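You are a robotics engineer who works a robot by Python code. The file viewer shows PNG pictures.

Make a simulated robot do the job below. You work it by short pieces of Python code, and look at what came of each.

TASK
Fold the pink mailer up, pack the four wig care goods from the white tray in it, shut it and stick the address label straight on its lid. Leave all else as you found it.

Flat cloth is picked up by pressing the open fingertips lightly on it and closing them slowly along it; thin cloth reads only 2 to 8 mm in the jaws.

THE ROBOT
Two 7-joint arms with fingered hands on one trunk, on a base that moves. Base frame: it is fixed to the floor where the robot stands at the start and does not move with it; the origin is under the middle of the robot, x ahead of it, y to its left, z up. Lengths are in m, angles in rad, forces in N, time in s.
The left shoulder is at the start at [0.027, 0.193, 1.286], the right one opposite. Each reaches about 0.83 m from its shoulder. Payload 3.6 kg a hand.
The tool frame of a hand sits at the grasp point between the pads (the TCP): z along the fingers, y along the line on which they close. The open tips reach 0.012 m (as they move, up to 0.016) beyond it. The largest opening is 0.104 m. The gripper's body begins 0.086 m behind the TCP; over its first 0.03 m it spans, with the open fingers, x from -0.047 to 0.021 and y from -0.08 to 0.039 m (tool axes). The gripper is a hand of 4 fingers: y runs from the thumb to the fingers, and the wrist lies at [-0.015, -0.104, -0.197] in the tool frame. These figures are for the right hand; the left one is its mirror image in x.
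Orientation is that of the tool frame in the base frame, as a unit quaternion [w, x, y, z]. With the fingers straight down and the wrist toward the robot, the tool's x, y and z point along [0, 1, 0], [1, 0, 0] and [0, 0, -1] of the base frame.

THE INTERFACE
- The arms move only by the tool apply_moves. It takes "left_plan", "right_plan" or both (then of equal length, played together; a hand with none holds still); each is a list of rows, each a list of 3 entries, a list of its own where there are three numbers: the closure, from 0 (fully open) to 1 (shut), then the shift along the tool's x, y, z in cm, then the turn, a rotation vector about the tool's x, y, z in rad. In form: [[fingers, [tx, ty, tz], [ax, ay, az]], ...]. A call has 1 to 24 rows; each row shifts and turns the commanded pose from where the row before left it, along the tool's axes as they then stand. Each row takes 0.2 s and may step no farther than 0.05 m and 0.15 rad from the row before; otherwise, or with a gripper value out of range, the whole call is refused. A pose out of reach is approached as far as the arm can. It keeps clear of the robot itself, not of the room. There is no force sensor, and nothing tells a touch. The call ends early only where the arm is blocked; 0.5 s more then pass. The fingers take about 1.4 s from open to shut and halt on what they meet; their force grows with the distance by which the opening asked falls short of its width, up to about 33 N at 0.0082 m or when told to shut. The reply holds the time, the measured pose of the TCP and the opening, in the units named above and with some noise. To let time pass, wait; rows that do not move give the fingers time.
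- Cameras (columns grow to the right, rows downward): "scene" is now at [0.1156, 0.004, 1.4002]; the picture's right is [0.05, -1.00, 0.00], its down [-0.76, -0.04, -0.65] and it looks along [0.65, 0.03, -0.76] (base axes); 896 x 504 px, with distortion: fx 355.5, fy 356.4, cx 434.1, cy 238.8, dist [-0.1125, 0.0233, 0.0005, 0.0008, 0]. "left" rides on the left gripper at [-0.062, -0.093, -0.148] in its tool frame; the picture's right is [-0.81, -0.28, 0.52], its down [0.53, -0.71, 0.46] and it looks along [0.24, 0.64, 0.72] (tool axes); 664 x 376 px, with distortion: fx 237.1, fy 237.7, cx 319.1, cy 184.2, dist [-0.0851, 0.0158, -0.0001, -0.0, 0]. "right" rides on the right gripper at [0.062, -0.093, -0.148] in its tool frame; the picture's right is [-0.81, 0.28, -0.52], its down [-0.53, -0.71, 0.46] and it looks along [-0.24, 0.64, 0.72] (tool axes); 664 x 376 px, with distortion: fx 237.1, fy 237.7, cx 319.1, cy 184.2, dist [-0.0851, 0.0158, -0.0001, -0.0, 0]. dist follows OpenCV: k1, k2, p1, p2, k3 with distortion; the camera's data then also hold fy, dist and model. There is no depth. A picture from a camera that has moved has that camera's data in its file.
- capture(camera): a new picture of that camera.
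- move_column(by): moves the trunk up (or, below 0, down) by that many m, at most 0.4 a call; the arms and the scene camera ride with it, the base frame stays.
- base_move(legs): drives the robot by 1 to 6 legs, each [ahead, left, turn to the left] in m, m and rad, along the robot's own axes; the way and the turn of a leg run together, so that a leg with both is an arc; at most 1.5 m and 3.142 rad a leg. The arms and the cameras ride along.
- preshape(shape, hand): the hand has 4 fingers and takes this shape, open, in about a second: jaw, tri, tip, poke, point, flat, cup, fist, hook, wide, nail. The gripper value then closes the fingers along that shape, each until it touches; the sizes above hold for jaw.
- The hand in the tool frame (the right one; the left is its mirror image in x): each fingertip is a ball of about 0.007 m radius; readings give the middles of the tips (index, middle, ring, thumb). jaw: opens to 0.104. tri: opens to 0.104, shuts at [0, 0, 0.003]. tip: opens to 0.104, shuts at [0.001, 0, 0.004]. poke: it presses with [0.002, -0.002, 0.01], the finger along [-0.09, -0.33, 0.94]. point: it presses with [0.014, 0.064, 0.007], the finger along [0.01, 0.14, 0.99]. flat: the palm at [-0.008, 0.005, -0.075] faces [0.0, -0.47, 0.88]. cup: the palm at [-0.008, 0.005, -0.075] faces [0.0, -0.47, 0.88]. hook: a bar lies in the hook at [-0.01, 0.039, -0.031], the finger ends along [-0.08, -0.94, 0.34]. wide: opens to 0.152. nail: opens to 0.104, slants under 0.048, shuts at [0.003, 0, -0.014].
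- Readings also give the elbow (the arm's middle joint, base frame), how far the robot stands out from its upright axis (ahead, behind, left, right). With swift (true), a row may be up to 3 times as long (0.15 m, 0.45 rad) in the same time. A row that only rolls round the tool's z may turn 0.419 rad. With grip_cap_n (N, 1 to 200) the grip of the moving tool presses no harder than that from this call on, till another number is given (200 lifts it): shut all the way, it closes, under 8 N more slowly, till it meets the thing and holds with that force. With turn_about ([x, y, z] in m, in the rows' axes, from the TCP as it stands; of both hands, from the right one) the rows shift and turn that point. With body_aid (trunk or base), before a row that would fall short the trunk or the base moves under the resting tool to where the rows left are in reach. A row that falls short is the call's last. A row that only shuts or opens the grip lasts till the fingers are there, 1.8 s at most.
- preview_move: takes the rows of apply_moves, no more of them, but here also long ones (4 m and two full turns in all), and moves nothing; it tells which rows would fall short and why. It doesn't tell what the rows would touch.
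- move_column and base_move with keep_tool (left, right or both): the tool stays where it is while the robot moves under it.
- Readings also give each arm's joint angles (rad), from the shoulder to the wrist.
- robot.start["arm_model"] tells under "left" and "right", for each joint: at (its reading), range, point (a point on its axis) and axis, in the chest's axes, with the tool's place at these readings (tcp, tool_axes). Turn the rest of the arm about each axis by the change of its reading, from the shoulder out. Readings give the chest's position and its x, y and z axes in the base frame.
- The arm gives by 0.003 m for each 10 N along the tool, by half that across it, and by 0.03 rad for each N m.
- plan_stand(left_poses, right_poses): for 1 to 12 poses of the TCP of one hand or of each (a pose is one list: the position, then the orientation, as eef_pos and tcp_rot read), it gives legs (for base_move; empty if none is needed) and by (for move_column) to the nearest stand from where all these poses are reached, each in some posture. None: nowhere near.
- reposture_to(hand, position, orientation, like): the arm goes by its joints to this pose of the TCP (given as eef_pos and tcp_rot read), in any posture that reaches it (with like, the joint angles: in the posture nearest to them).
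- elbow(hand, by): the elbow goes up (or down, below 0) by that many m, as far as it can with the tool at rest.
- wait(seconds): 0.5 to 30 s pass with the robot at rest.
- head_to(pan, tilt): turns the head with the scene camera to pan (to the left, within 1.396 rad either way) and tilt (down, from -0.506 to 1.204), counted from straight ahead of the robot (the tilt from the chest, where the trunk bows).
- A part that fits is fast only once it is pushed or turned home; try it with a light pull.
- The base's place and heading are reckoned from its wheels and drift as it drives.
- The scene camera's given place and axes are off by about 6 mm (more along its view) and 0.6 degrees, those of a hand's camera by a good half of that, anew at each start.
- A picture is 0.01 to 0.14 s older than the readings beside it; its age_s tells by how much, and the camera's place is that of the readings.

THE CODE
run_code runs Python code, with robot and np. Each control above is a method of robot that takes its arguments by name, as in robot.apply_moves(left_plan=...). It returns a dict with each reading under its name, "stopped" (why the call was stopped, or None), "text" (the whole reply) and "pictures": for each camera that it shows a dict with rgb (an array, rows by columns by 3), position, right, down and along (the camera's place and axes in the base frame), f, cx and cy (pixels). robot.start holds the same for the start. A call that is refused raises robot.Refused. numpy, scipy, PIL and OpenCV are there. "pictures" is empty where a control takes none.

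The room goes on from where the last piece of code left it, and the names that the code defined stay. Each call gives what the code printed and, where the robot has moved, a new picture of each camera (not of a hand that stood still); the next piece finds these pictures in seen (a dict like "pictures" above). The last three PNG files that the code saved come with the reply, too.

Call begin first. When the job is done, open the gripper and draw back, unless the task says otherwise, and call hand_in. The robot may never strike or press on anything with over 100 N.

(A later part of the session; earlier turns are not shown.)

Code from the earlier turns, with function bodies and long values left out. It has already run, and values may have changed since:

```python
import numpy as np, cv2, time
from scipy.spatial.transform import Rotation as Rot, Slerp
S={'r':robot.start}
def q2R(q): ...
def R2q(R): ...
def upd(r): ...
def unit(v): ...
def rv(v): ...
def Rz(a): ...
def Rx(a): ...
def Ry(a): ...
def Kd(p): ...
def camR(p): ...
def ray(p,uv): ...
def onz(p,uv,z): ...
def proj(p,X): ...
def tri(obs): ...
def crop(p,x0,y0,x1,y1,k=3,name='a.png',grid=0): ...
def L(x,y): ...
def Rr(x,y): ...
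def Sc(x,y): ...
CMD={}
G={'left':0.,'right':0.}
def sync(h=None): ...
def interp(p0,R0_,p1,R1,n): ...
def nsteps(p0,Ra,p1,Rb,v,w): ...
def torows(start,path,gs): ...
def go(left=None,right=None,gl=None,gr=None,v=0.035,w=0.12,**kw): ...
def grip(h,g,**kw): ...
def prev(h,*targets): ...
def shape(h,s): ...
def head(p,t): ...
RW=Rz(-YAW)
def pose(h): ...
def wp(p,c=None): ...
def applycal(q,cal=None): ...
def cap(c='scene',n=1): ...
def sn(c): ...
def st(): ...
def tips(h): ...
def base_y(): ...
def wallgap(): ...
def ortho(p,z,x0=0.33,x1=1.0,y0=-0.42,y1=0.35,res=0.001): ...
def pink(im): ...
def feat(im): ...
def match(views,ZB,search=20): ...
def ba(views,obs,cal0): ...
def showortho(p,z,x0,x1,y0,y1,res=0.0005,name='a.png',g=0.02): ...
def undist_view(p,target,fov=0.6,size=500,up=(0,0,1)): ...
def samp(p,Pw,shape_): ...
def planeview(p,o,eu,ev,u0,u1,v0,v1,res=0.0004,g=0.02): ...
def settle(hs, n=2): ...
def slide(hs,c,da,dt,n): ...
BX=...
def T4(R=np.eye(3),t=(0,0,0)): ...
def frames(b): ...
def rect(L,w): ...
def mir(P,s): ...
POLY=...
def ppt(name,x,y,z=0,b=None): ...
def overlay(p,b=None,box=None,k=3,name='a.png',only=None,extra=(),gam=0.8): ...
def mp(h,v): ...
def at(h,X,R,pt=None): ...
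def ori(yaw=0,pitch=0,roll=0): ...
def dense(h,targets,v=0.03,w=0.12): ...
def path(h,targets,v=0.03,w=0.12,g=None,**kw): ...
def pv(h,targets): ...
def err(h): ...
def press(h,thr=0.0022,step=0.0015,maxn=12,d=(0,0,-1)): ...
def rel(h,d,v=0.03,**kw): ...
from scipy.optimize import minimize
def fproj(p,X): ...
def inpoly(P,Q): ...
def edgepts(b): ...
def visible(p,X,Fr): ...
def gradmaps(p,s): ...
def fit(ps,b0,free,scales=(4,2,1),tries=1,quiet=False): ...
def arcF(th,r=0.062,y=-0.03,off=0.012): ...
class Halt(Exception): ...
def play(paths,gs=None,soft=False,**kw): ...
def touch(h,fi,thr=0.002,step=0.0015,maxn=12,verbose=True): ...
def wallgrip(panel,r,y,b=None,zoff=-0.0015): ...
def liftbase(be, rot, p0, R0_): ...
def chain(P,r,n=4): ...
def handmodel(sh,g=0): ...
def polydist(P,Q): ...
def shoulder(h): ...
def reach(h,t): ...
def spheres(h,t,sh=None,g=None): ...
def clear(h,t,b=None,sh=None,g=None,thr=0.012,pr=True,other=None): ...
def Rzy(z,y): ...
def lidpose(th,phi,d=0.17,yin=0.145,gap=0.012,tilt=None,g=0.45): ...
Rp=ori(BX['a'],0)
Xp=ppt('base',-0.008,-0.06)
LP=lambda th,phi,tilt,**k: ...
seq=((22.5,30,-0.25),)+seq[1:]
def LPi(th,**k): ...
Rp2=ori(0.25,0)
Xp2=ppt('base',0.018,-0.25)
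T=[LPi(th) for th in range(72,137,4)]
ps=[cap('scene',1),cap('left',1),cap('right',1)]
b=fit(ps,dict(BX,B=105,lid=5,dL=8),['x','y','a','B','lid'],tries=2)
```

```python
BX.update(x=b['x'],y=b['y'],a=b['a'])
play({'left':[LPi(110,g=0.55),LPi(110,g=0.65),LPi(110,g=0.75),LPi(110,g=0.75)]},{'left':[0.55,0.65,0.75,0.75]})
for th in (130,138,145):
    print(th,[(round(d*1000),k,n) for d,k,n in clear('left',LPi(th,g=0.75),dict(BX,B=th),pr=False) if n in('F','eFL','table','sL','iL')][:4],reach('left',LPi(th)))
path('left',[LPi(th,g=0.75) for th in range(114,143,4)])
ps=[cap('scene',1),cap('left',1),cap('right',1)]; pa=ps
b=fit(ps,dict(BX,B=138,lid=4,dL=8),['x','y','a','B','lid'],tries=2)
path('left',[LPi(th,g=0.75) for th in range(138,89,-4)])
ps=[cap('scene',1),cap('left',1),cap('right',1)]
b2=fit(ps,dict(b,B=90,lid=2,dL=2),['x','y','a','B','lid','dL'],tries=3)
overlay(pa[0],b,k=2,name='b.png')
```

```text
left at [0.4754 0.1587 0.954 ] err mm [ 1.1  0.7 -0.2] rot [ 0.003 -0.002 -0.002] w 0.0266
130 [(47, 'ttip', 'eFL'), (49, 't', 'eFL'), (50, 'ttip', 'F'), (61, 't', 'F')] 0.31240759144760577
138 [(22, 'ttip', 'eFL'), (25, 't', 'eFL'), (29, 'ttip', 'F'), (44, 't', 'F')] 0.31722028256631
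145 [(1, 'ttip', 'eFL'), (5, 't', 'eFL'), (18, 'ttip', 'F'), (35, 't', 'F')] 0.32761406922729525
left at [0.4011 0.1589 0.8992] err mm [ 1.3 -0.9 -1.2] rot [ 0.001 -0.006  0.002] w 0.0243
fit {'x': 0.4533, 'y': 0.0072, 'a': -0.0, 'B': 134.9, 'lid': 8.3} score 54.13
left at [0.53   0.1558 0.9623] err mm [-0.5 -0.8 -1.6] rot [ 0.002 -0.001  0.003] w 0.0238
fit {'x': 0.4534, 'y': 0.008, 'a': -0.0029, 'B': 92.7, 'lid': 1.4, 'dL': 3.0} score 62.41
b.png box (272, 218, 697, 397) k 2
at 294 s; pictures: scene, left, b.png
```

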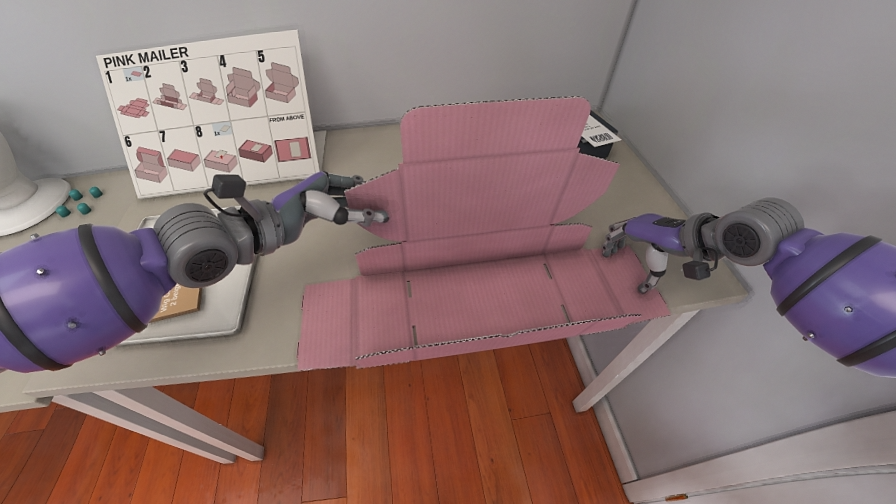

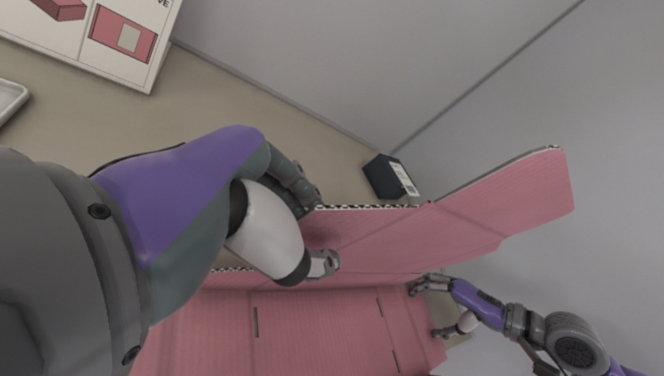

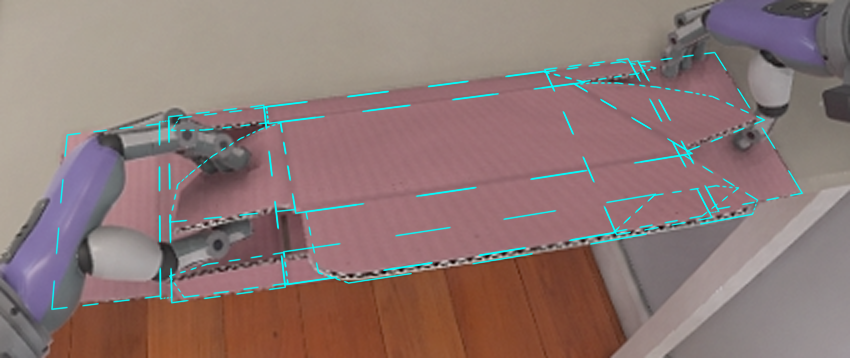

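```python
BX.update(b2)
grip('left',0.1); upd(robot.wait(seconds=2))
ps=[cap('scene',2),cap('left',2),cap('right',2)]
b2=fit(ps,dict(BX,B=86,lid=0,dL=2),['x','y','a','B','lid','dL'],tries=3)
overlay(ps[0],b2,k=2.5)
```

```text
left at [0.528 0.155 0.964] err mm [-2.5 -1.6  0.1] rot [ 0.004 -0.001  0.004] w 0.0932
fit {'x': 0.4532, 'y': 0.0079, 'a': -0.0018, 'B': 92.7, 'lid': 1.3, 'dL': 3.0} score 62.1
a.png box (272, 70, 696, 396) k 2.5
at 298 s; pictures: scene, left, a.png
```

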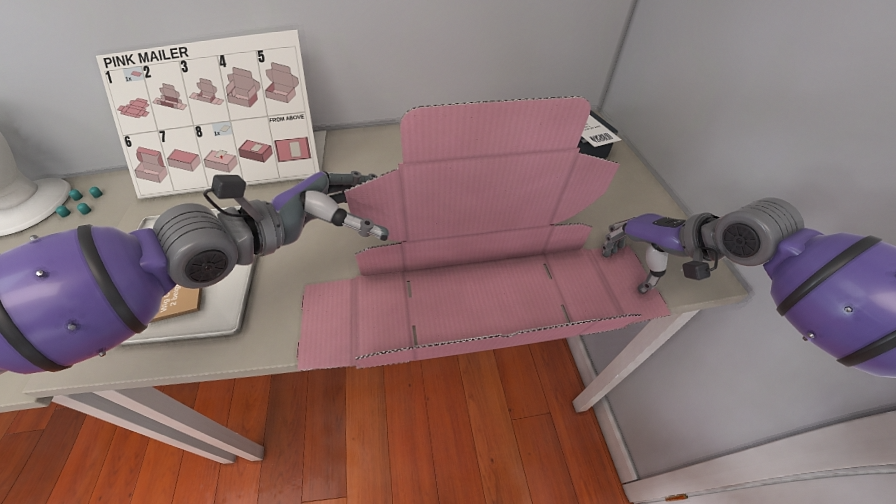

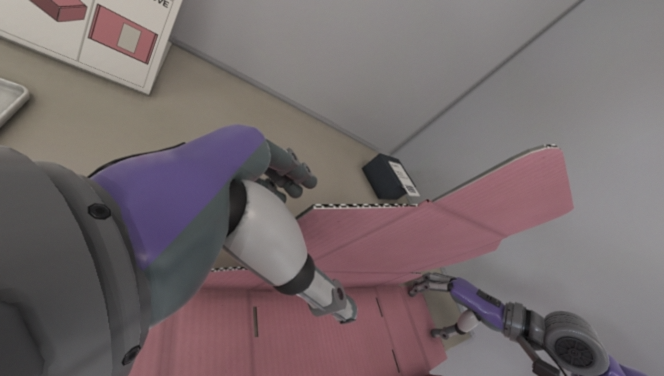

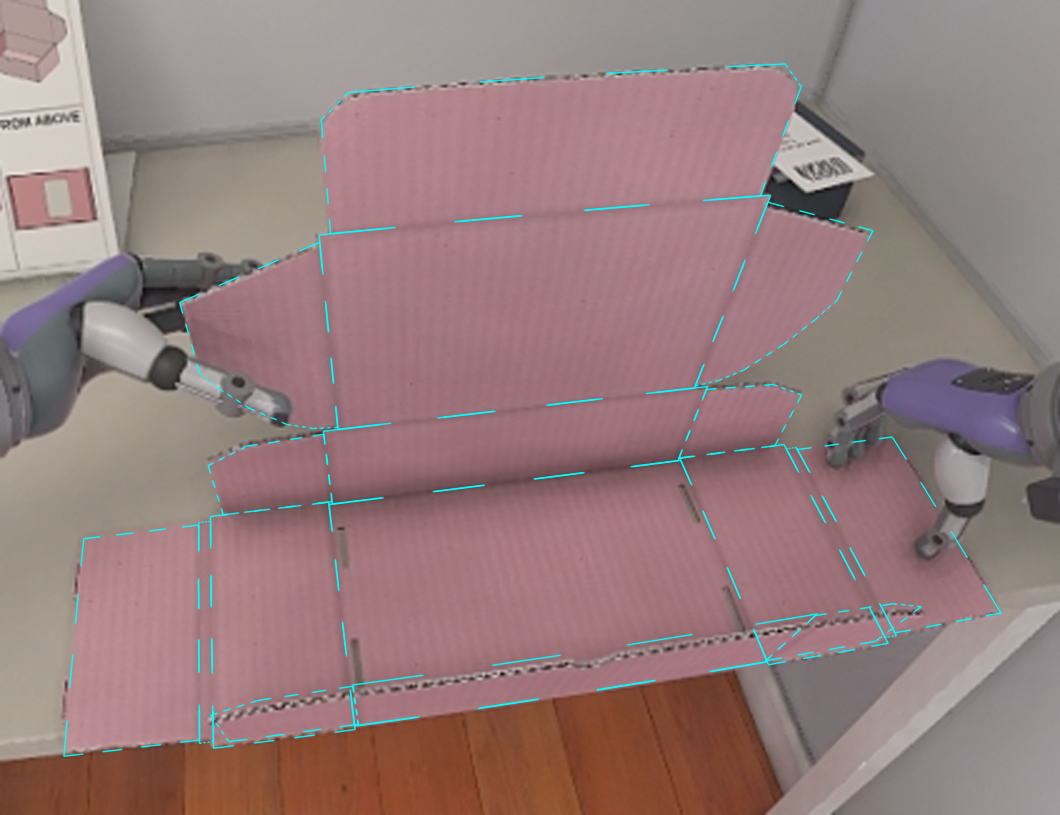

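```python
BX.update(b2)
grip('left',0.75)
path('left',[LPi(th,g=0.75) for th in range(86,49,-4)])
ps=[cap('scene',1),cap('left',1),cap('right',1)]
b=fit(ps,dict(BX,B=64,lid=-6,dL=-3),['x','y','a','B','lid'],tries=3)
path('left',[LPi(th,g=0.75) for th in range(54,79,4)])
grip('left',0.2); upd(robot.wait(seconds=1))
ps=[cap('scene',2),cap('left',2),cap('right',2)]
b2=fit(ps,dict(BX,B=85,lid=-2,dL=0),['x','y','a','B','lid','dL'],tries=3)
```

```text
left at [0.5281 0.1551 0.964 ] err mm [-2.4 -1.5  0.1] rot [ 0.004 -0.001  0.004] w 0.0225
left at [0.6265 0.1552 0.9264] err mm [-1.  -0.4 -1.6] rot [ 0.002 -0.002 -0.004] w 0.0263
fit {'x': 0.4534, 'y': 0.0077, 'a': -0.0032, 'B': 59.3, 'lid': -1.7} score 65.33
left at [0.5564 0.1562 0.9608] err mm [-0.4 -1.1 -0.4] rot [ 0.001 -0.001  0.004] w 0.0257
left at [0.5565 0.1567 0.9615] err mm [-0.4 -0.6  0.3] rot [ 0.002 -0.     0.003] w 0.084
fit {'x': 0.4532, 'y': 0.0079, 'a': -0.0018, 'B': 79.3, 'lid': -1.5, 'dL': 0.3} score 62.74
at 306 s; pictures: scene, left
```

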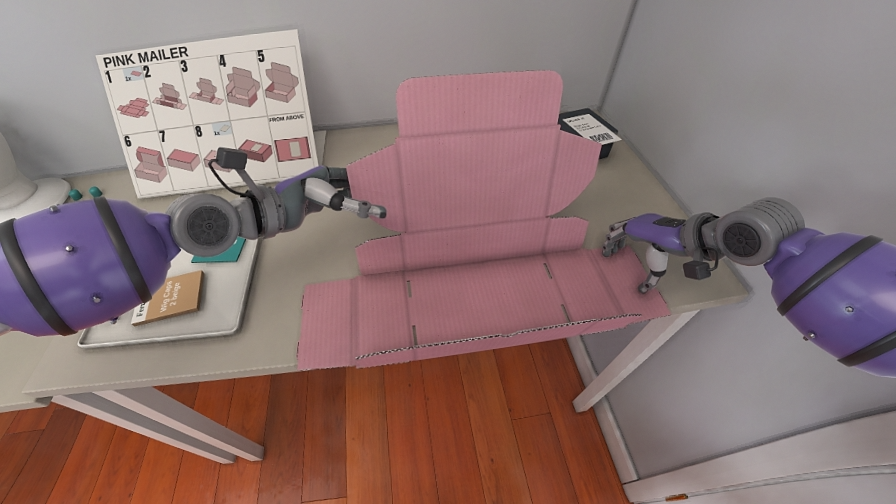

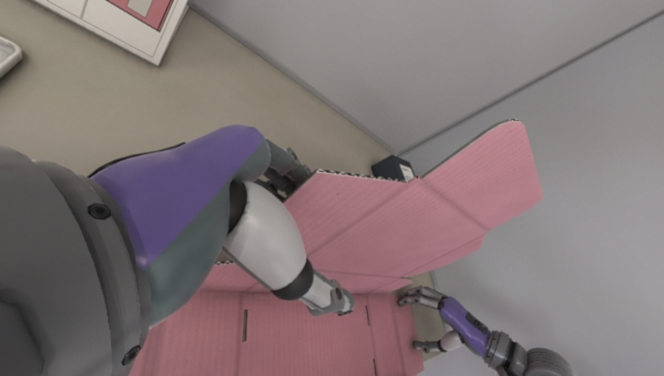

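```python
BX.update(b2)
grip('left',0.75)
path('left',[LPi(th,g=0.75) for th in (82,86,90,92)],v=0.01)
ps=[cap('scene',1),cap('left',1),cap('right',1)]
b=fit(ps,dict(BX,B=90,lid=0,dL=2),['x','y','a','B','lid'],tries=3)
grip('left',0.2); upd(robot.wait(seconds=1))
ps=[cap('scene',2),cap('left',2),cap('right',2)]
b2=fit(ps,dict(BX,B=86,lid=-1,dL=0),['x','y','a','B','lid','dL'],tries=3)
```

```text
left at [0.5565 0.1567 0.9615] err mm [-0.4 -0.6  0.3] rot [ 0.002 -0.     0.003] w 0.0256
left at [0.522  0.1558 0.9628] err mm [ 0.8 -1.9 -0.7] rot [0.003 0.004 0.005] w 0.0244
fit {'x': 0.4528, 'y': 0.0077, 'a': -0.0016, 'B': 90.5, 'lid': 0.5} score 61.91
left at [0.5219 0.1554 0.963 ] err mm [ 0.7 -2.3 -0.5] rot [0.001 0.002 0.004] w 0.0853
fit {'x': 0.4529, 'y': 0.008, 'a': -0.0008, 'B': 85.0, 'lid': 1.0, 'dL': 2.1} score 61.92
at 311 s; pictures: scene, left
```

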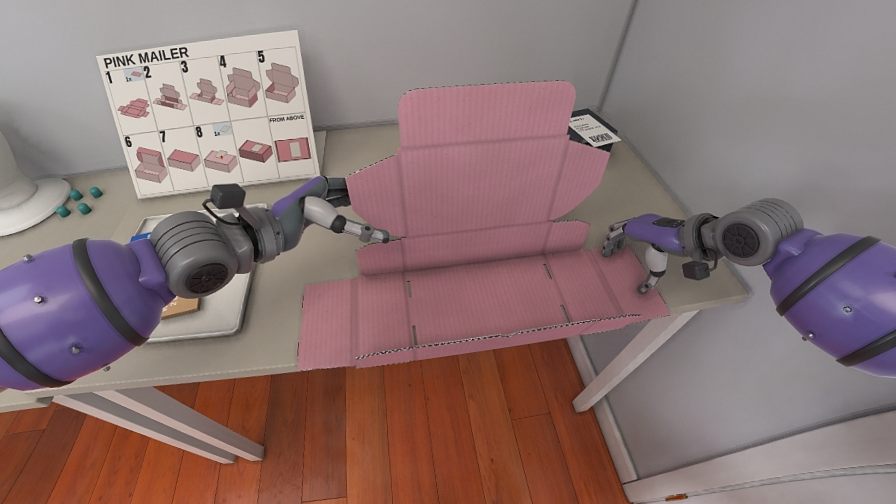

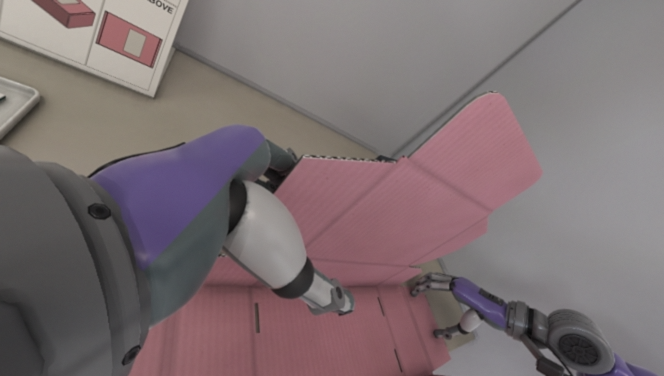

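```python
BX.update(b2); BX.update(lid=0,dL=0)
rel('left',[0.0,0.075,0.02],v=0.02)
path('left',[(np.array([0.50,0.30,0.98]),ori(-1.0,0.5))],g=0)
src13=r'''
_HM={}
def hm(h,sh,g):
    k=(h,sh,round(g,2))
    if k not in _HM:
        P=handmodel(sh,g); A=np.concatenate(list(P.values())); A[:,:3]*=mp(h,(1,1,1))
        _HM[k]=(A,np.concatenate([[n]*len(v) for n,v in P.items()]))
    return _HM[k]
def allsph(h,t,sh,g):
    A,_=hm(h,sh,g); return np.c_[A[:,:3]@t[1].T+t[0],A[:,3]]
OBST=[] # extra spheres x,y,z,r
def dists(h,t,Mi,sh,g,other=None):
    v=allsph(h,t,sh,g); D={}
    D['table']=np.where(v[:,0]>0.389,v[:,2]-0.799,np.hypot(np.maximum(v[:,2]-0.799,0),0.389-v[:,0]))-v[:,3]
    for n,M in Mi.items():
        Q=v[:,:3]@M[:3,:3].T+M[:3,3]; D[n]=polydist(POLY[n],Q)-v[:,3]
    if other is not None: D['other']=(np.linalg.norm(v[:,None,:3]-other[None,:,:3],axis=2)-other[:,3]).min(1)-v[:,3]-0.008
    return D
def invs(b,skip=()): return {n:np.linalg.inv(M) for n,M in frames(b).items() if n not in skip}
def report(h,t,b,sh,g,other=None,thr=0.012,n=6):
    D=dists(h,t,invs(b),sh,g,other); names=hm(h,sh,g)[1]; o=[]
    for k,d in D.items():
        for nm in set(names): o.append((d[names==nm].min(),nm,k))
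    return 'reach %.2f '%reach(h,t)+' '.join('%s-%s:%.0f'%(a,k,d*1000) for d,a,k in sorted(o)[:n] if d<thr)
def plan(h,steps,sh,g,pt,other=None,margin=0.012,wpref=1.0,wsm=1.5,tipname='itip',verbose=True):
    # steps: (box state, world point for pt, preferred R, panels that the tip may touch)
    names=hm(h,sh,g)[1]; tipm=np.isin(names,[tipname] if isinstance(tipname,str) else tipname); out=[]; Rprev=None
    for b,X,Rp,okp in steps:
        Mi=invs(b,('rL','rR'))
        def cost(x):
            R=rv(x)@Rp; t=at(h,X,R,pt); D=dists(h,t,Mi,sh,g,other); c=0
            for k,d in D.items():
                e=np.maximum(margin-d,0)
                if k in okp: e=np.where(tipm,np.maximum(-0.001-d,0),np.maximum(0.5*margin-d,0))
                c+=(e**2).sum()*3e3
            rr=reach(h,t); c+=(max(rr-0.57,0)**2+max(0.27-rr,0)**2)*1e3+wpref*x@x
            if Rprev is not None: c+=wsm*np.sum((Rot.from_matrix(R@Rprev.T).as_rotvec()-Rot.from_matrix(Rp@Rpp.T).as_rotvec())**2)
            return c
        x0=np.zeros(3) if Rprev is None else xl
        xl=minimize(cost,x0,method='BFGS',options=dict(eps=1e-3,maxiter=15)).x
        Rprev=rv(xl)@Rp; Rpp=Rp; t=at(h,X,Rprev,pt); out.append(t)
        if verbose: print(t[0].round(3),'z',Rprev[:,2].round(2),'y',Rprev[:,1].round(2),report(h,t,b,sh,g,other))
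    return out
def osph(h): return allsph(h,pose(h),S['r'][h+'_shape'],G[h])
def look(free,tries=2,cams=('scene','left','right'),show=None,k=2.5,upd_=True,scales=(4,2,1),**guess):
    global PS
    PS=[cap(c,2) for c in cams]
    b=fit(PS,dict(BX,**guess),free,tries=tries,scales=scales)
    if upd_: BX.update(b)
    if show is not None: overlay(PS[show],b,k=k)
    return b
'''
open('h13.py','w').write(src13); exec(src13)
shape('left','poke')
look(['x','y','a','B','F'],show=0,scales=(2,1),tries=1,F=79)
steps=[(dict(BX,F=th),ppt('F',0.062,0.06,-0.0105,dict(BX,F=th)),ori(-0.8,0.45),['F']) for th in (80,95,110,120,130,138)]
TF=plan('left',steps,'poke',0,'poke',osph('right'))
pre=(TF[0][0]+[-0.025,0,0],TF[0][1]); pre2=(pre[0]+[0.0,0.03,0.06],pre[1])
pv('left',[pre2,pre]+TF)
```

```text
left at [0.5218 0.2313 0.9836] err mm [ 0.6 -1.4  0.1] rot [-0.002 -0.001 -0.   ] w 0.0857
left at [0.5005 0.2992 0.9798] err mm [ 0.5 -0.8 -0.2] rot [ 0.004 -0.002 -0.001] w 0.0967
fit {'x': 0.4539, 'y': 0.0087, 'a': -0.0034, 'B': 85.5, 'F': 80.1} score 80.55
a.png box (270, 51, 697, 396) k 2.5
[ 0.35  -0.045  0.862] z [ 0.54 -0.32 -0.78] y [ 0.46 -0.66  0.59] reach 0.36 itip-F:0 i-F:2 m-F:9 mtip-F:10 rtip-F:11 r-F:12
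[ 0.366 -0.045  0.865] z [ 0.47 -0.32 -0.82] y [ 0.52 -0.65  0.55] reach 0.36 itip-F:0 i-F:5
[ 0.382 -0.045  0.865] z [ 0.4  -0.32 -0.86] y [ 0.56 -0.65  0.51] reach 0.36 itip-F:-0 i-F:8
[ 0.393 -0.045  0.862] z [ 0.36 -0.32 -0.88] y [ 0.59 -0.65  0.48] reach 0.37 itip-F:-0 i-F:10
[ 0.403 -0.045  0.857] z [ 0.34 -0.31 -0.89] y [ 0.61 -0.65  0.46] reach 0.38 itip-F:-0
[ 0.41  -0.045  0.853] z [ 0.33 -0.31 -0.89] y [ 0.61 -0.65  0.45] reach 0.39 itip-F:-0
left every row is in reach
at 318 s; pictures: scene, left, a.png
```

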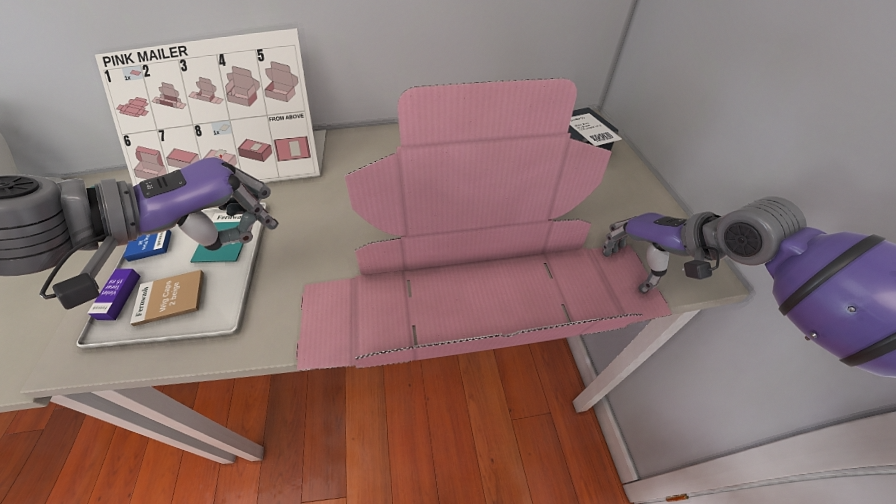

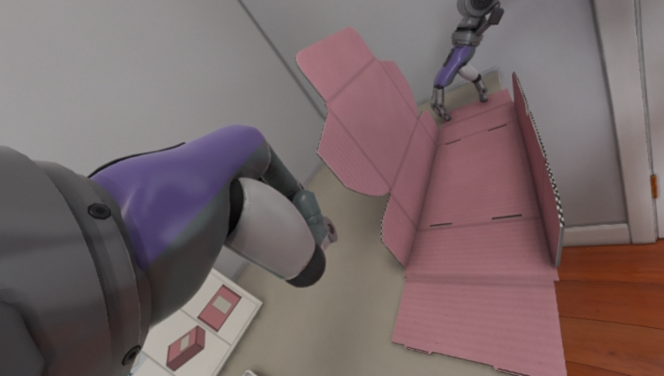

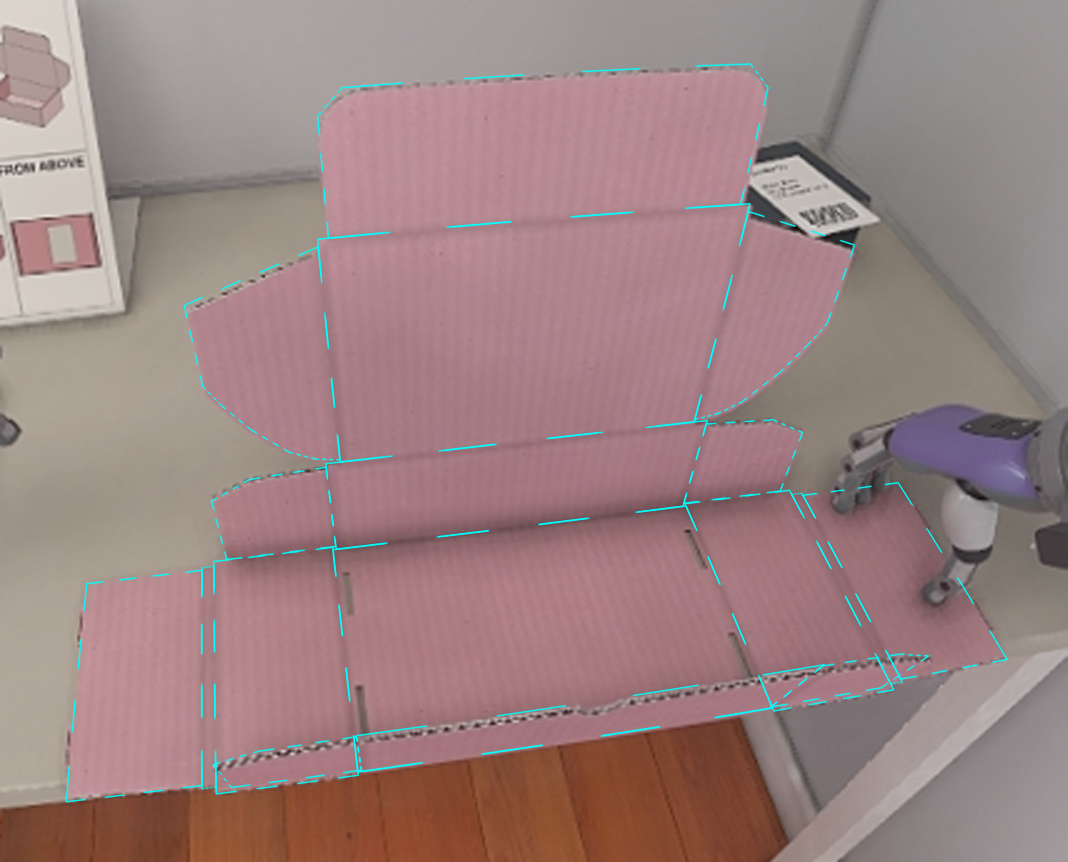

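```python
via=(np.array([0.39,0.16,0.95]),ori(-0.9,0.5))
assert pv('left',[via,pre2,pre]+TF)
path('left',[via,pre2,pre]); path('left',TF[:5],v=0.008)
b=look(['x','y','a','F'],show=0,upd_=False,F=120,tries=4)
```

```text
left every row is in reach
STOPPED None | ['left hand out of reach, approached as far as the arm can: row 9 (row 9: joint 4 at its end (1 is at the shoulder); short by 0.019 m and 0.035 rad)']
left [0.3799 0.1248 0.9423]
Traceback (most recent call last):
  File "code60", line 4, in <module>
    path('left',[via,pre2,pre]); path('left',TF[:5],v=0.008)
    ~~~~^^^^^^^^^^^^^^^^^^^^^^^
  File "code35", line 6, in play
    if not ok and not soft: raise Halt()
                            ^^^^^^^^^^^^
Halt
at 320 s; pictures: scene, left
```

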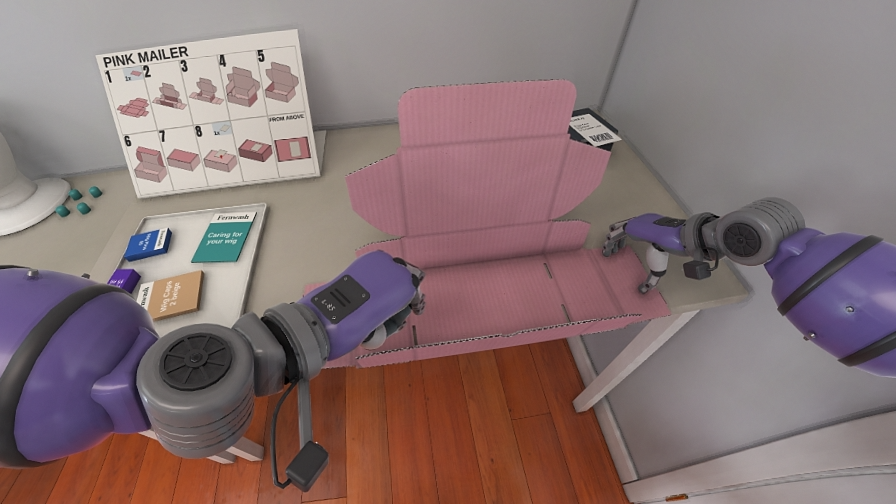

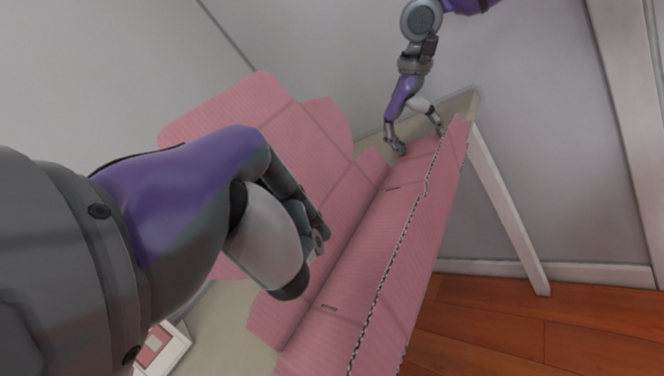

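```python
src14=r'''
def pvd(h,P):
    idx=np.unique(np.round(np.linspace(0,len(P)-1,min(24,len(P)))).astype(int))
    t=prev(h,*[P[i] for i in idx])
    if 'every row' not in t:
        print(h,'PREVIEW',t.split('\n')[0][:330],'| reach',np.round([reach(h,P[i]) for i in idx],2)); return False
    return True
def path(h,targets,v=0.03,w=0.12,g=None,check=True,**kw):
    P=dense(h,targets,v,w)
    if check and len(P)>1 and not pvd(h,P): raise Halt()
    if h=='right' and 'chunk' not in kw and min(t[0][1] for t in P)<-0.08: kw['chunk']=4
    return play({h:P},{h:g},**kw)
def scan(h,targets,b=None,g=None,other=None,thr=0.008,sh=None):
    P=dense(h,targets,0.015,0.1); g=G[h] if g is None else g; sh=sh or S['r'][h+'_shape']; Mi=invs(b or BX); names=hm(h,sh,g)[1]; worst={}
    for i,t in enumerate(P):
        for k,d in dists(h,t,Mi,sh,g,other).items():
            if d.min()<thr and d.min()<worst.get(k,(9,))[0]: worst[k]=(d.min(),names[d.argmin()],i)
    rr=[reach(h,t) for t in P]
    print('scan',h,'n',len(P),'reach %.2f..%.2f'%(min(rr),max(rr)),{k:(round(v[0]*1000),str(v[1]),v[2]) for k,v in worst.items()})
    return worst
'''
open('h14.py','w').write(src14); exec(src14)
via=(np.array([0.41,0.03,0.93]),ori(-0.9,0.4)); pre2=(pre[0]+[0.005,0,0.05],pre[1])
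scan('left',[via,pre2,pre],other=osph('right'))
path('left',[via,pre2,pre]); path('left',TF[:5],v=0.008)
b=look(['x','y','a','F'],show=0,upd_=False,F=120,tries=4)
```

```text
scan left n 19 reach 0.25..0.35 {}
left at [ 0.3232 -0.0444  0.8604] err mm [-1.4  0.7 -1.1] rot [ 0.    -0.002  0.002] w 0.0
left at [ 0.4016 -0.0444  0.86  ] err mm [-1.3  0.9  2.5] rot [ 0.002 -0.001  0.   ] w 0.0
fit {'x': 0.4574, 'y': 0.0088, 'a': -0.0191, 'F': 120.6} score 45.84
a.png box (271, 52, 695, 390) k 2.5
at 326 s; pictures: scene, left, a.png
```

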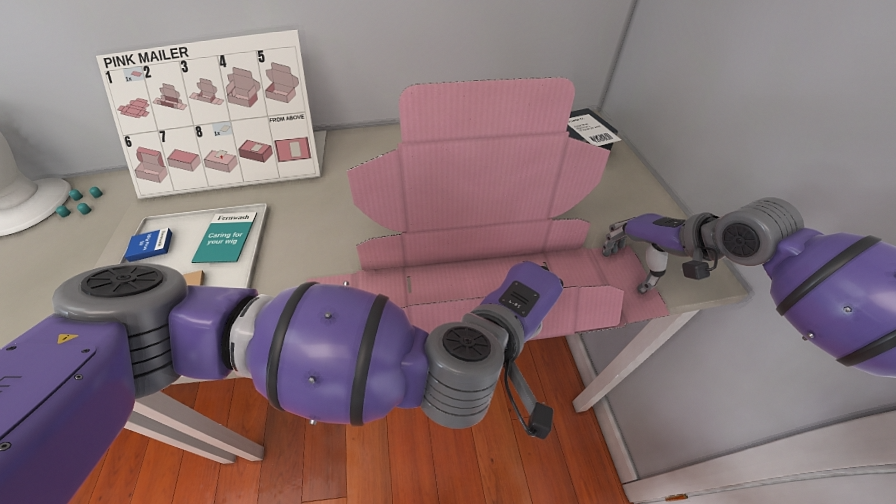

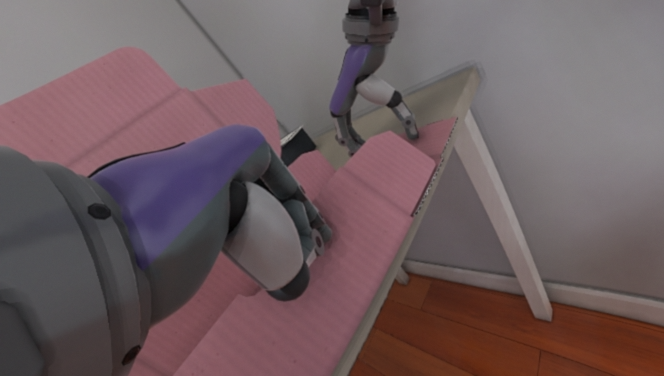

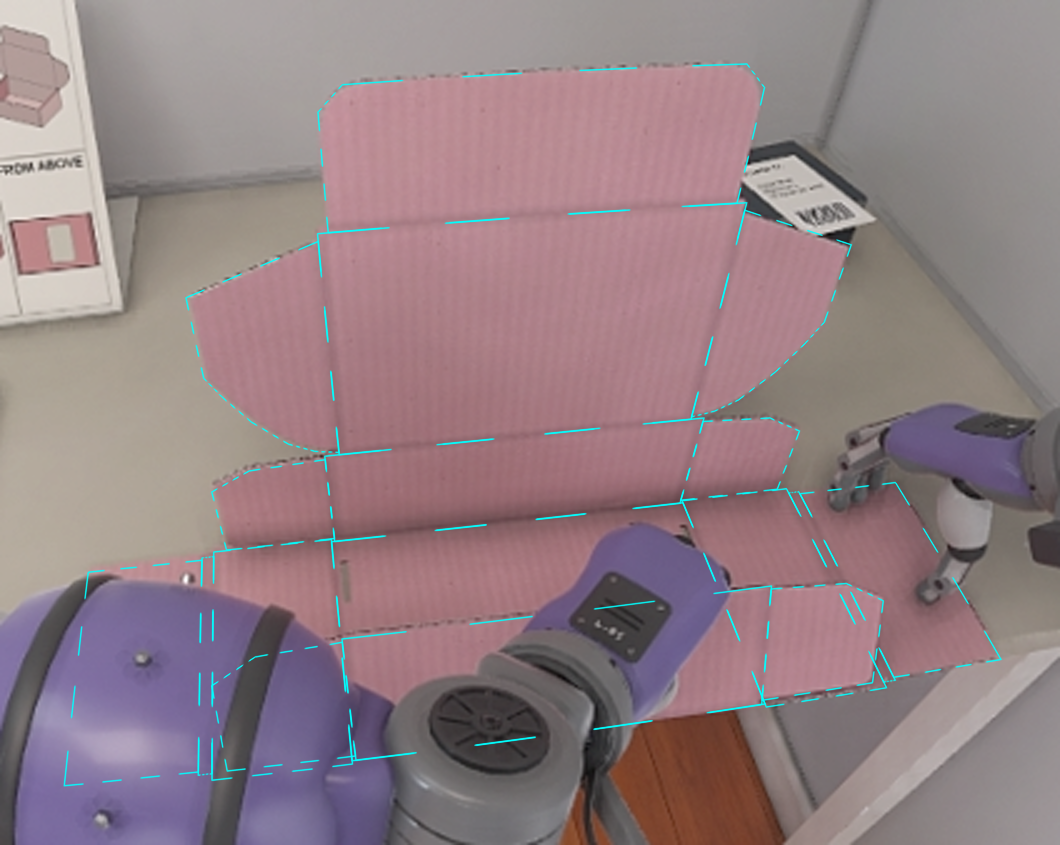

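```python
BX.update(x=b['x'],y=b['y'],a=b['a'])
path('left',[TF[5],(TF[5][0]+[0.001,0,-0.001],TF[5][1])],v=0.008)
b=look(['x','y','a','F'],upd_=False,F=128,tries=1,scales=(2,1))
path('left',TF[4::-1]+[pre2],v=0.012)
path('left',[via,(np.array([0.47,0.22,0.96]),ori(-0.9,0.3))])
look(['x','y','a','F','B'],show=0,F=88,scales=(2,1),tries=1)
```

```text
left at [ 0.4095 -0.0446  0.8544] err mm [-1.6  0.7  2.8] rot [-0.001  0.003 -0.002] w 0.0
fit {'x': 0.4597, 'y': 0.009, 'a': -0.0273, 'F': 129.8} score 46.69
left at [ 0.3292 -0.0436  0.912 ] err mm [-0.3  1.4  0.5] rot [0.001 0.005 0.002] w 0.0
left at [0.4712 0.2228 0.9622] err mm [1.2 2.8 2.2] rot [0.002 0.001 0.001] w 0.0
fit {'x': 0.4609, 'y': 0.0087, 'a': -0.0344, 'F': 91.9, 'B': 84.1} score 76.91
a.png box (271, 50, 694, 385) k 2.5
at 332 s; pictures: scene, left, a.png
```

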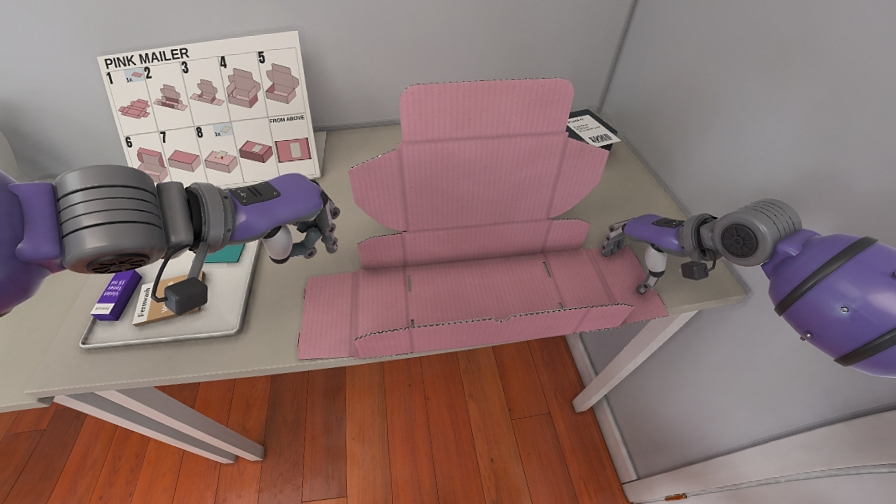

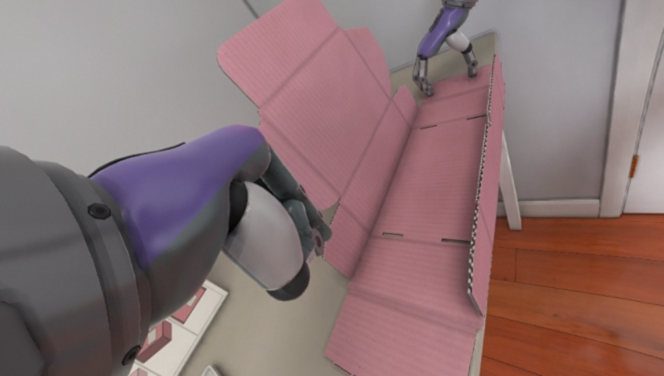

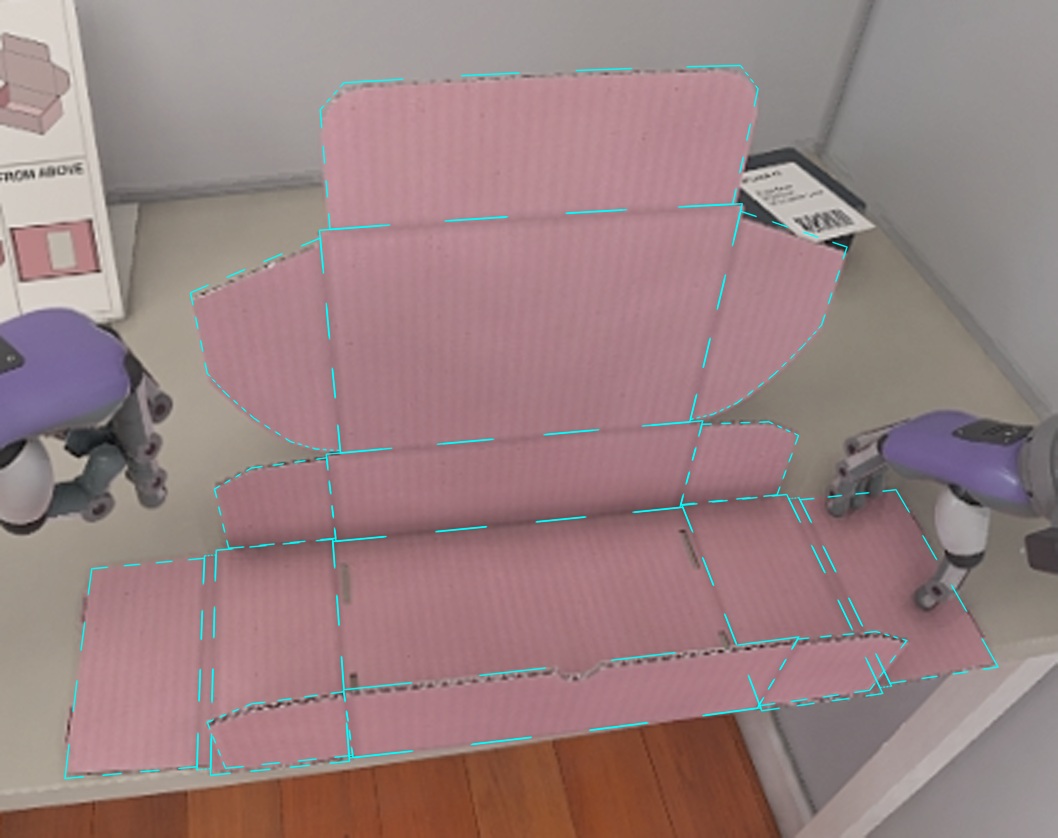

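```python
BX['F']=91
Rp=ori(BX['a']+0.1,0); Xp=ppt('base',0.004,-0.055)
T=[(CMD['right'][0]+[0,0.01,0.095],ori(0.05,0)),(Xp+[0,0,0.10],Rp),(Xp+[0,0,0.02],Rp)]
scan('right',T,g=0.3)
path('right',T,chunk=2); press('right',thr=0.005)
def earsteps(e,angles,Rs,r=0.058,hh=0.045):
    sg=1 if e in('eFL','eBR') else -1
    return [(dict(BX,**{e:a}),ppt(e,r,sg*hh,-0.0105,dict(BX,**{e:a})),R,[e]) for a,R in zip(angles,Rs)]
ang=[0,20,40,60,80,100,115,125,133]
TE=plan('left',earsteps('eFL',ang,[ori(np.interp(a,[0,130],[-0.6,-1.4]),np.interp(a,[0,130],[0.35,0.45])) for a in ang]),'poke',0,'poke',osph('right'))
pre=(TE[0][0]+[-0.02,0,0],TE[0][1]); pre2=(pre[0]+[0,0,0.05],pre[1])
scan('left',[pre2,pre]); pvd('left',dense('left',[pre2,pre]+TE))
```

```text
scan right n 26 reach 0.31..0.42 {'base': (8, 'itip', 25)}
right at [ 0.4626 -0.0453  0.8183] err mm [-0.4  1.  -2.7] rot [-0.003 -0.005 -0.007] w 0.0703
right at [ 0.4655 -0.0449  0.8141] err mm [2.5 1.5 3.6] rot [-0.003 -0.015 -0.007] w 0.0702
right at [ 0.4656 -0.0446  0.8147] err mm [2.6 1.7 5.7] rot [-0.001 -0.008 -0.007] w 0.0735
right press cmd [ 0.463  -0.0464  0.809 ] err [2.6 1.7 5.7] tips z [0.8115 0.8123 0.8156 0.8106] n 8
[0.374 0.198 0.848] z [ 0.51 -0.22 -0.83] y [ 0.64 -0.55  0.53] reach 0.28 itip-eFL:0 i-eFL:3 m-eFL:9
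[0.395 0.198 0.847] z [ 0.49 -0.31 -0.82] y [ 0.56 -0.61  0.56] reach 0.30 itip-eFL:-0 i-eFL:3 m-eFL:11
[0.414 0.191 0.847] z [ 0.44 -0.41 -0.8 ] y [ 0.48 -0.64  0.6 ] reach 0.34 itip-eFL:-0 i-eFL:3
[0.431 0.178 0.846] z [ 0.37 -0.5  -0.78] y [ 0.41 -0.67  0.62] reach 0.37 itip-eFL:-0 i-eFL:3
[0.441 0.16  0.846] z [ 0.27 -0.58 -0.77] y [ 0.34 -0.69  0.64] reach 0.40 itip-eFL:-0 i-eFL:3
[0.445 0.14  0.846] z [ 0.15 -0.63 -0.76] y [ 0.29 -0.71  0.64] reach 0.43 itip-eFL:-0 i-eFL:3
[0.443 0.125 0.846] z [ 0.06 -0.64 -0.77] y [ 0.25 -0.73  0.63] reach 0.44 itip-eFL:0 i-eFL:3
[0.44  0.116 0.846] z [-0.01 -0.64 -0.77] y [ 0.23 -0.75  0.62] reach 0.45 itip-eFL:0 i-eFL:3
[0.436 0.109 0.846] z [-0.06 -0.62 -0.78] y [ 0.22 -0.77  0.6 ] reach 0.45 itip-eFL:0 i-eFL:3
scan left n 13 reach 0.23..0.31 {}
left PREVIEW left hand would fall short: row 3, 4, 5 (row 3: joint 4 at its end (1 is at the shoulder); short by 0.003 m and 0.0 rad; another posture of the arm reaches the last pose; with body_aid the robot looks for a place from which the rows are in reach) | reach [0.3  0.27 0.25 0.23 0.23 0.25 0.27 0.28 0.29 0.3  0.32 0.34 0.35 0.37 0.38 0.4  0.41 0.43 0.44 0.45 0.45]
at 344 s; pictures: scene, right
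```

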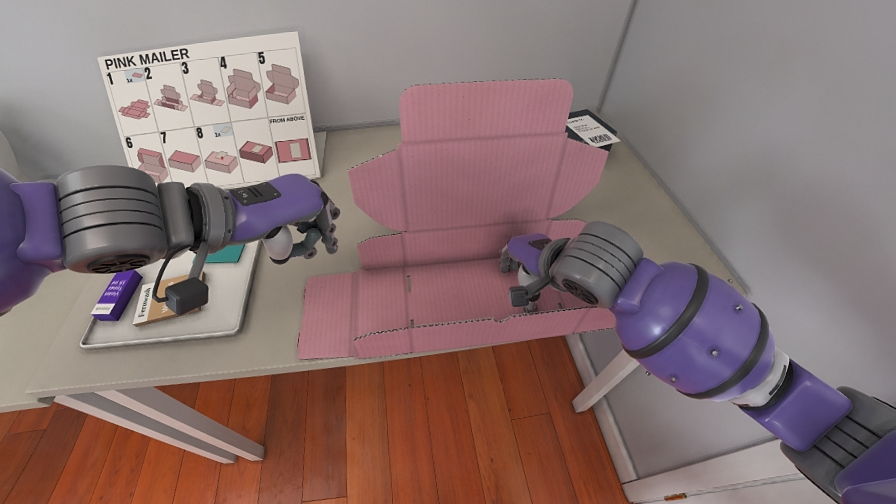

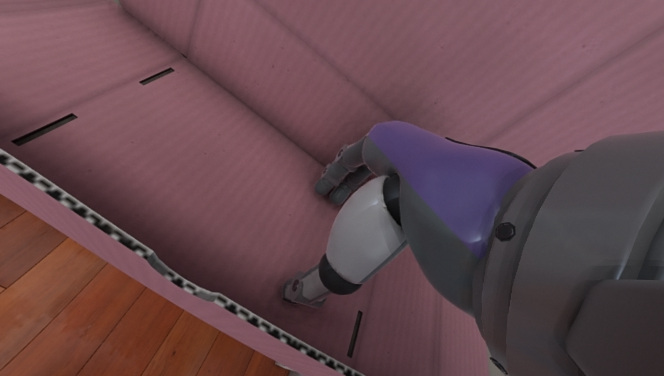

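```python
TE=plan('left',earsteps('eFL',ang,[ori(np.interp(a,[0,130],[-1.0,-1.4]),np.interp(a,[0,130],[0.3,0.45])) for a in ang]),'poke',0,'poke',osph('right'),verbose=False)
pre=(TE[0][0]+[-0.014,0,0],TE[0][1]); pre2=(pre[0]+[0.0,0.05,0.0],pre[1]); pre3=(pre[0]+[0.06,0.06,0.02],pre[1])
scan('left',[pre3,pre2,pre]); assert pvd('left',dense('left',[pre3,pre2,pre]+TE))
path('left',[pre3,pre2,pre]); path('left',TE[:5],v=0.008)
b=look(['x','y','a','F','eFL'],show=0,upd_=False,eFL=76,tries=3)
```

```text
scan left n 17 reach 0.29..0.33 {}
left at [0.3612 0.2006 0.8502] err mm [-0.6  1.1  1.5] rot [0.004 0.003 0.002] w 0.0
left at [0.4412 0.1639 0.8467] err mm [-1.   3.3  0.8] rot [0.003 0.004 0.002] w 0.0
fit {'x': 0.4606, 'y': 0.0081, 'a': -0.0379, 'F': 91.0, 'eFL': 75.7} score 58.6
a.png box (270, 48, 696, 385) k 2.5
at 350 s; pictures: scene, left, a.png
```

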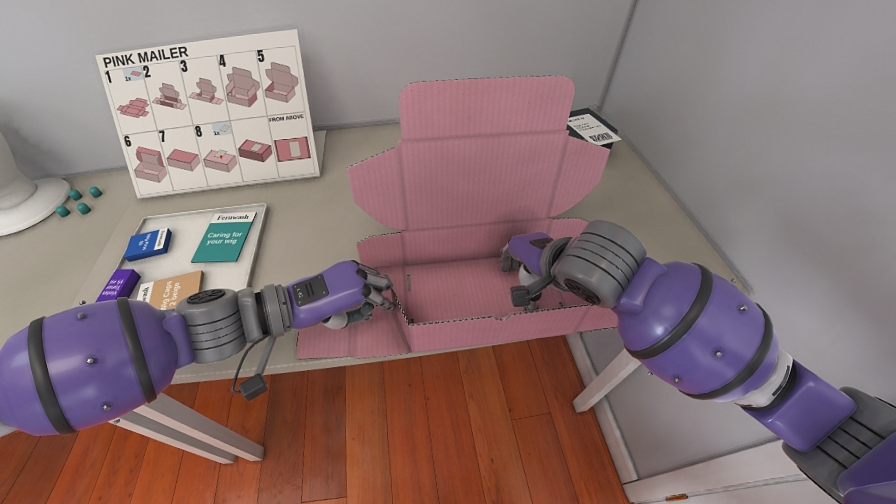

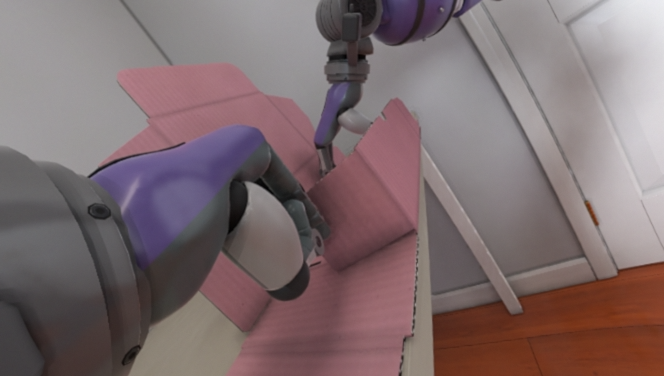

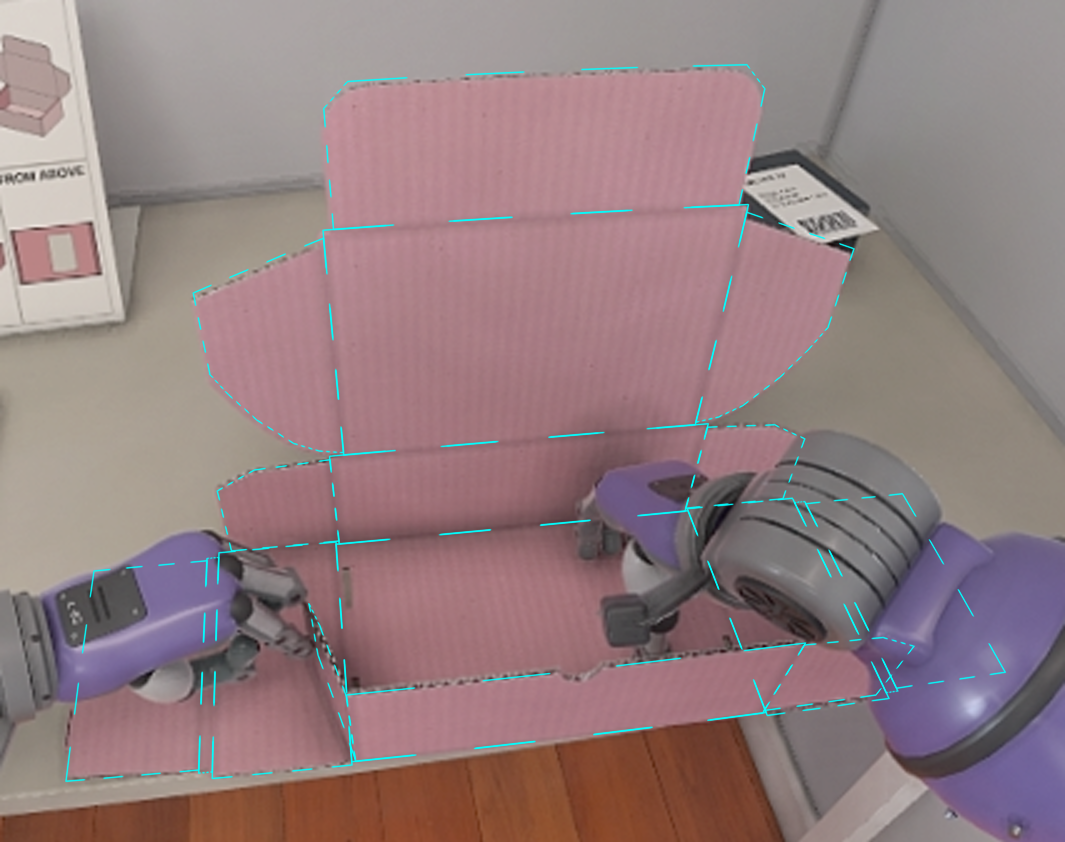

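```python
path('left',TE[5:8],v=0.008)
b=look(['x','y','a','F','eFL'],upd_=False,eFL=120,tries=2,scales=(2,1))
path('left',TE[6:2:-1],v=0.012)
rel('left',[0.0,0.04,0.03])
look(['x','y','a','F','eFL'],show=0,eFL=84,tries=2,scales=(2,1))
```

```text
left at [0.439  0.1196 0.8457] err mm [-1.1  4.   0.1] rot [-0.001 -0.003  0.001] w 0.0
fit {'x': 0.4605, 'y': 0.0066, 'a': -0.0356, 'F': 89.3, 'eFL': 118.8} score 57.93
left at [0.4315 0.1796 0.8452] err mm [-0.5  1.1 -1.3] rot [ 0.004 -0.001  0.   ] w 0.0
left at [0.4331 0.2196 0.8769] err mm [1.1 1.2 0.4] rot [ 0.004 -0.003  0.001] w 0.0
fit {'x': 0.4594, 'y': 0.008, 'a': -0.0356, 'F': 88.7, 'eFL': 78.9} score 62.89
a.png box (270, 48, 696, 386) k 2.5
at 355 s; pictures: scene, left, a.png
```

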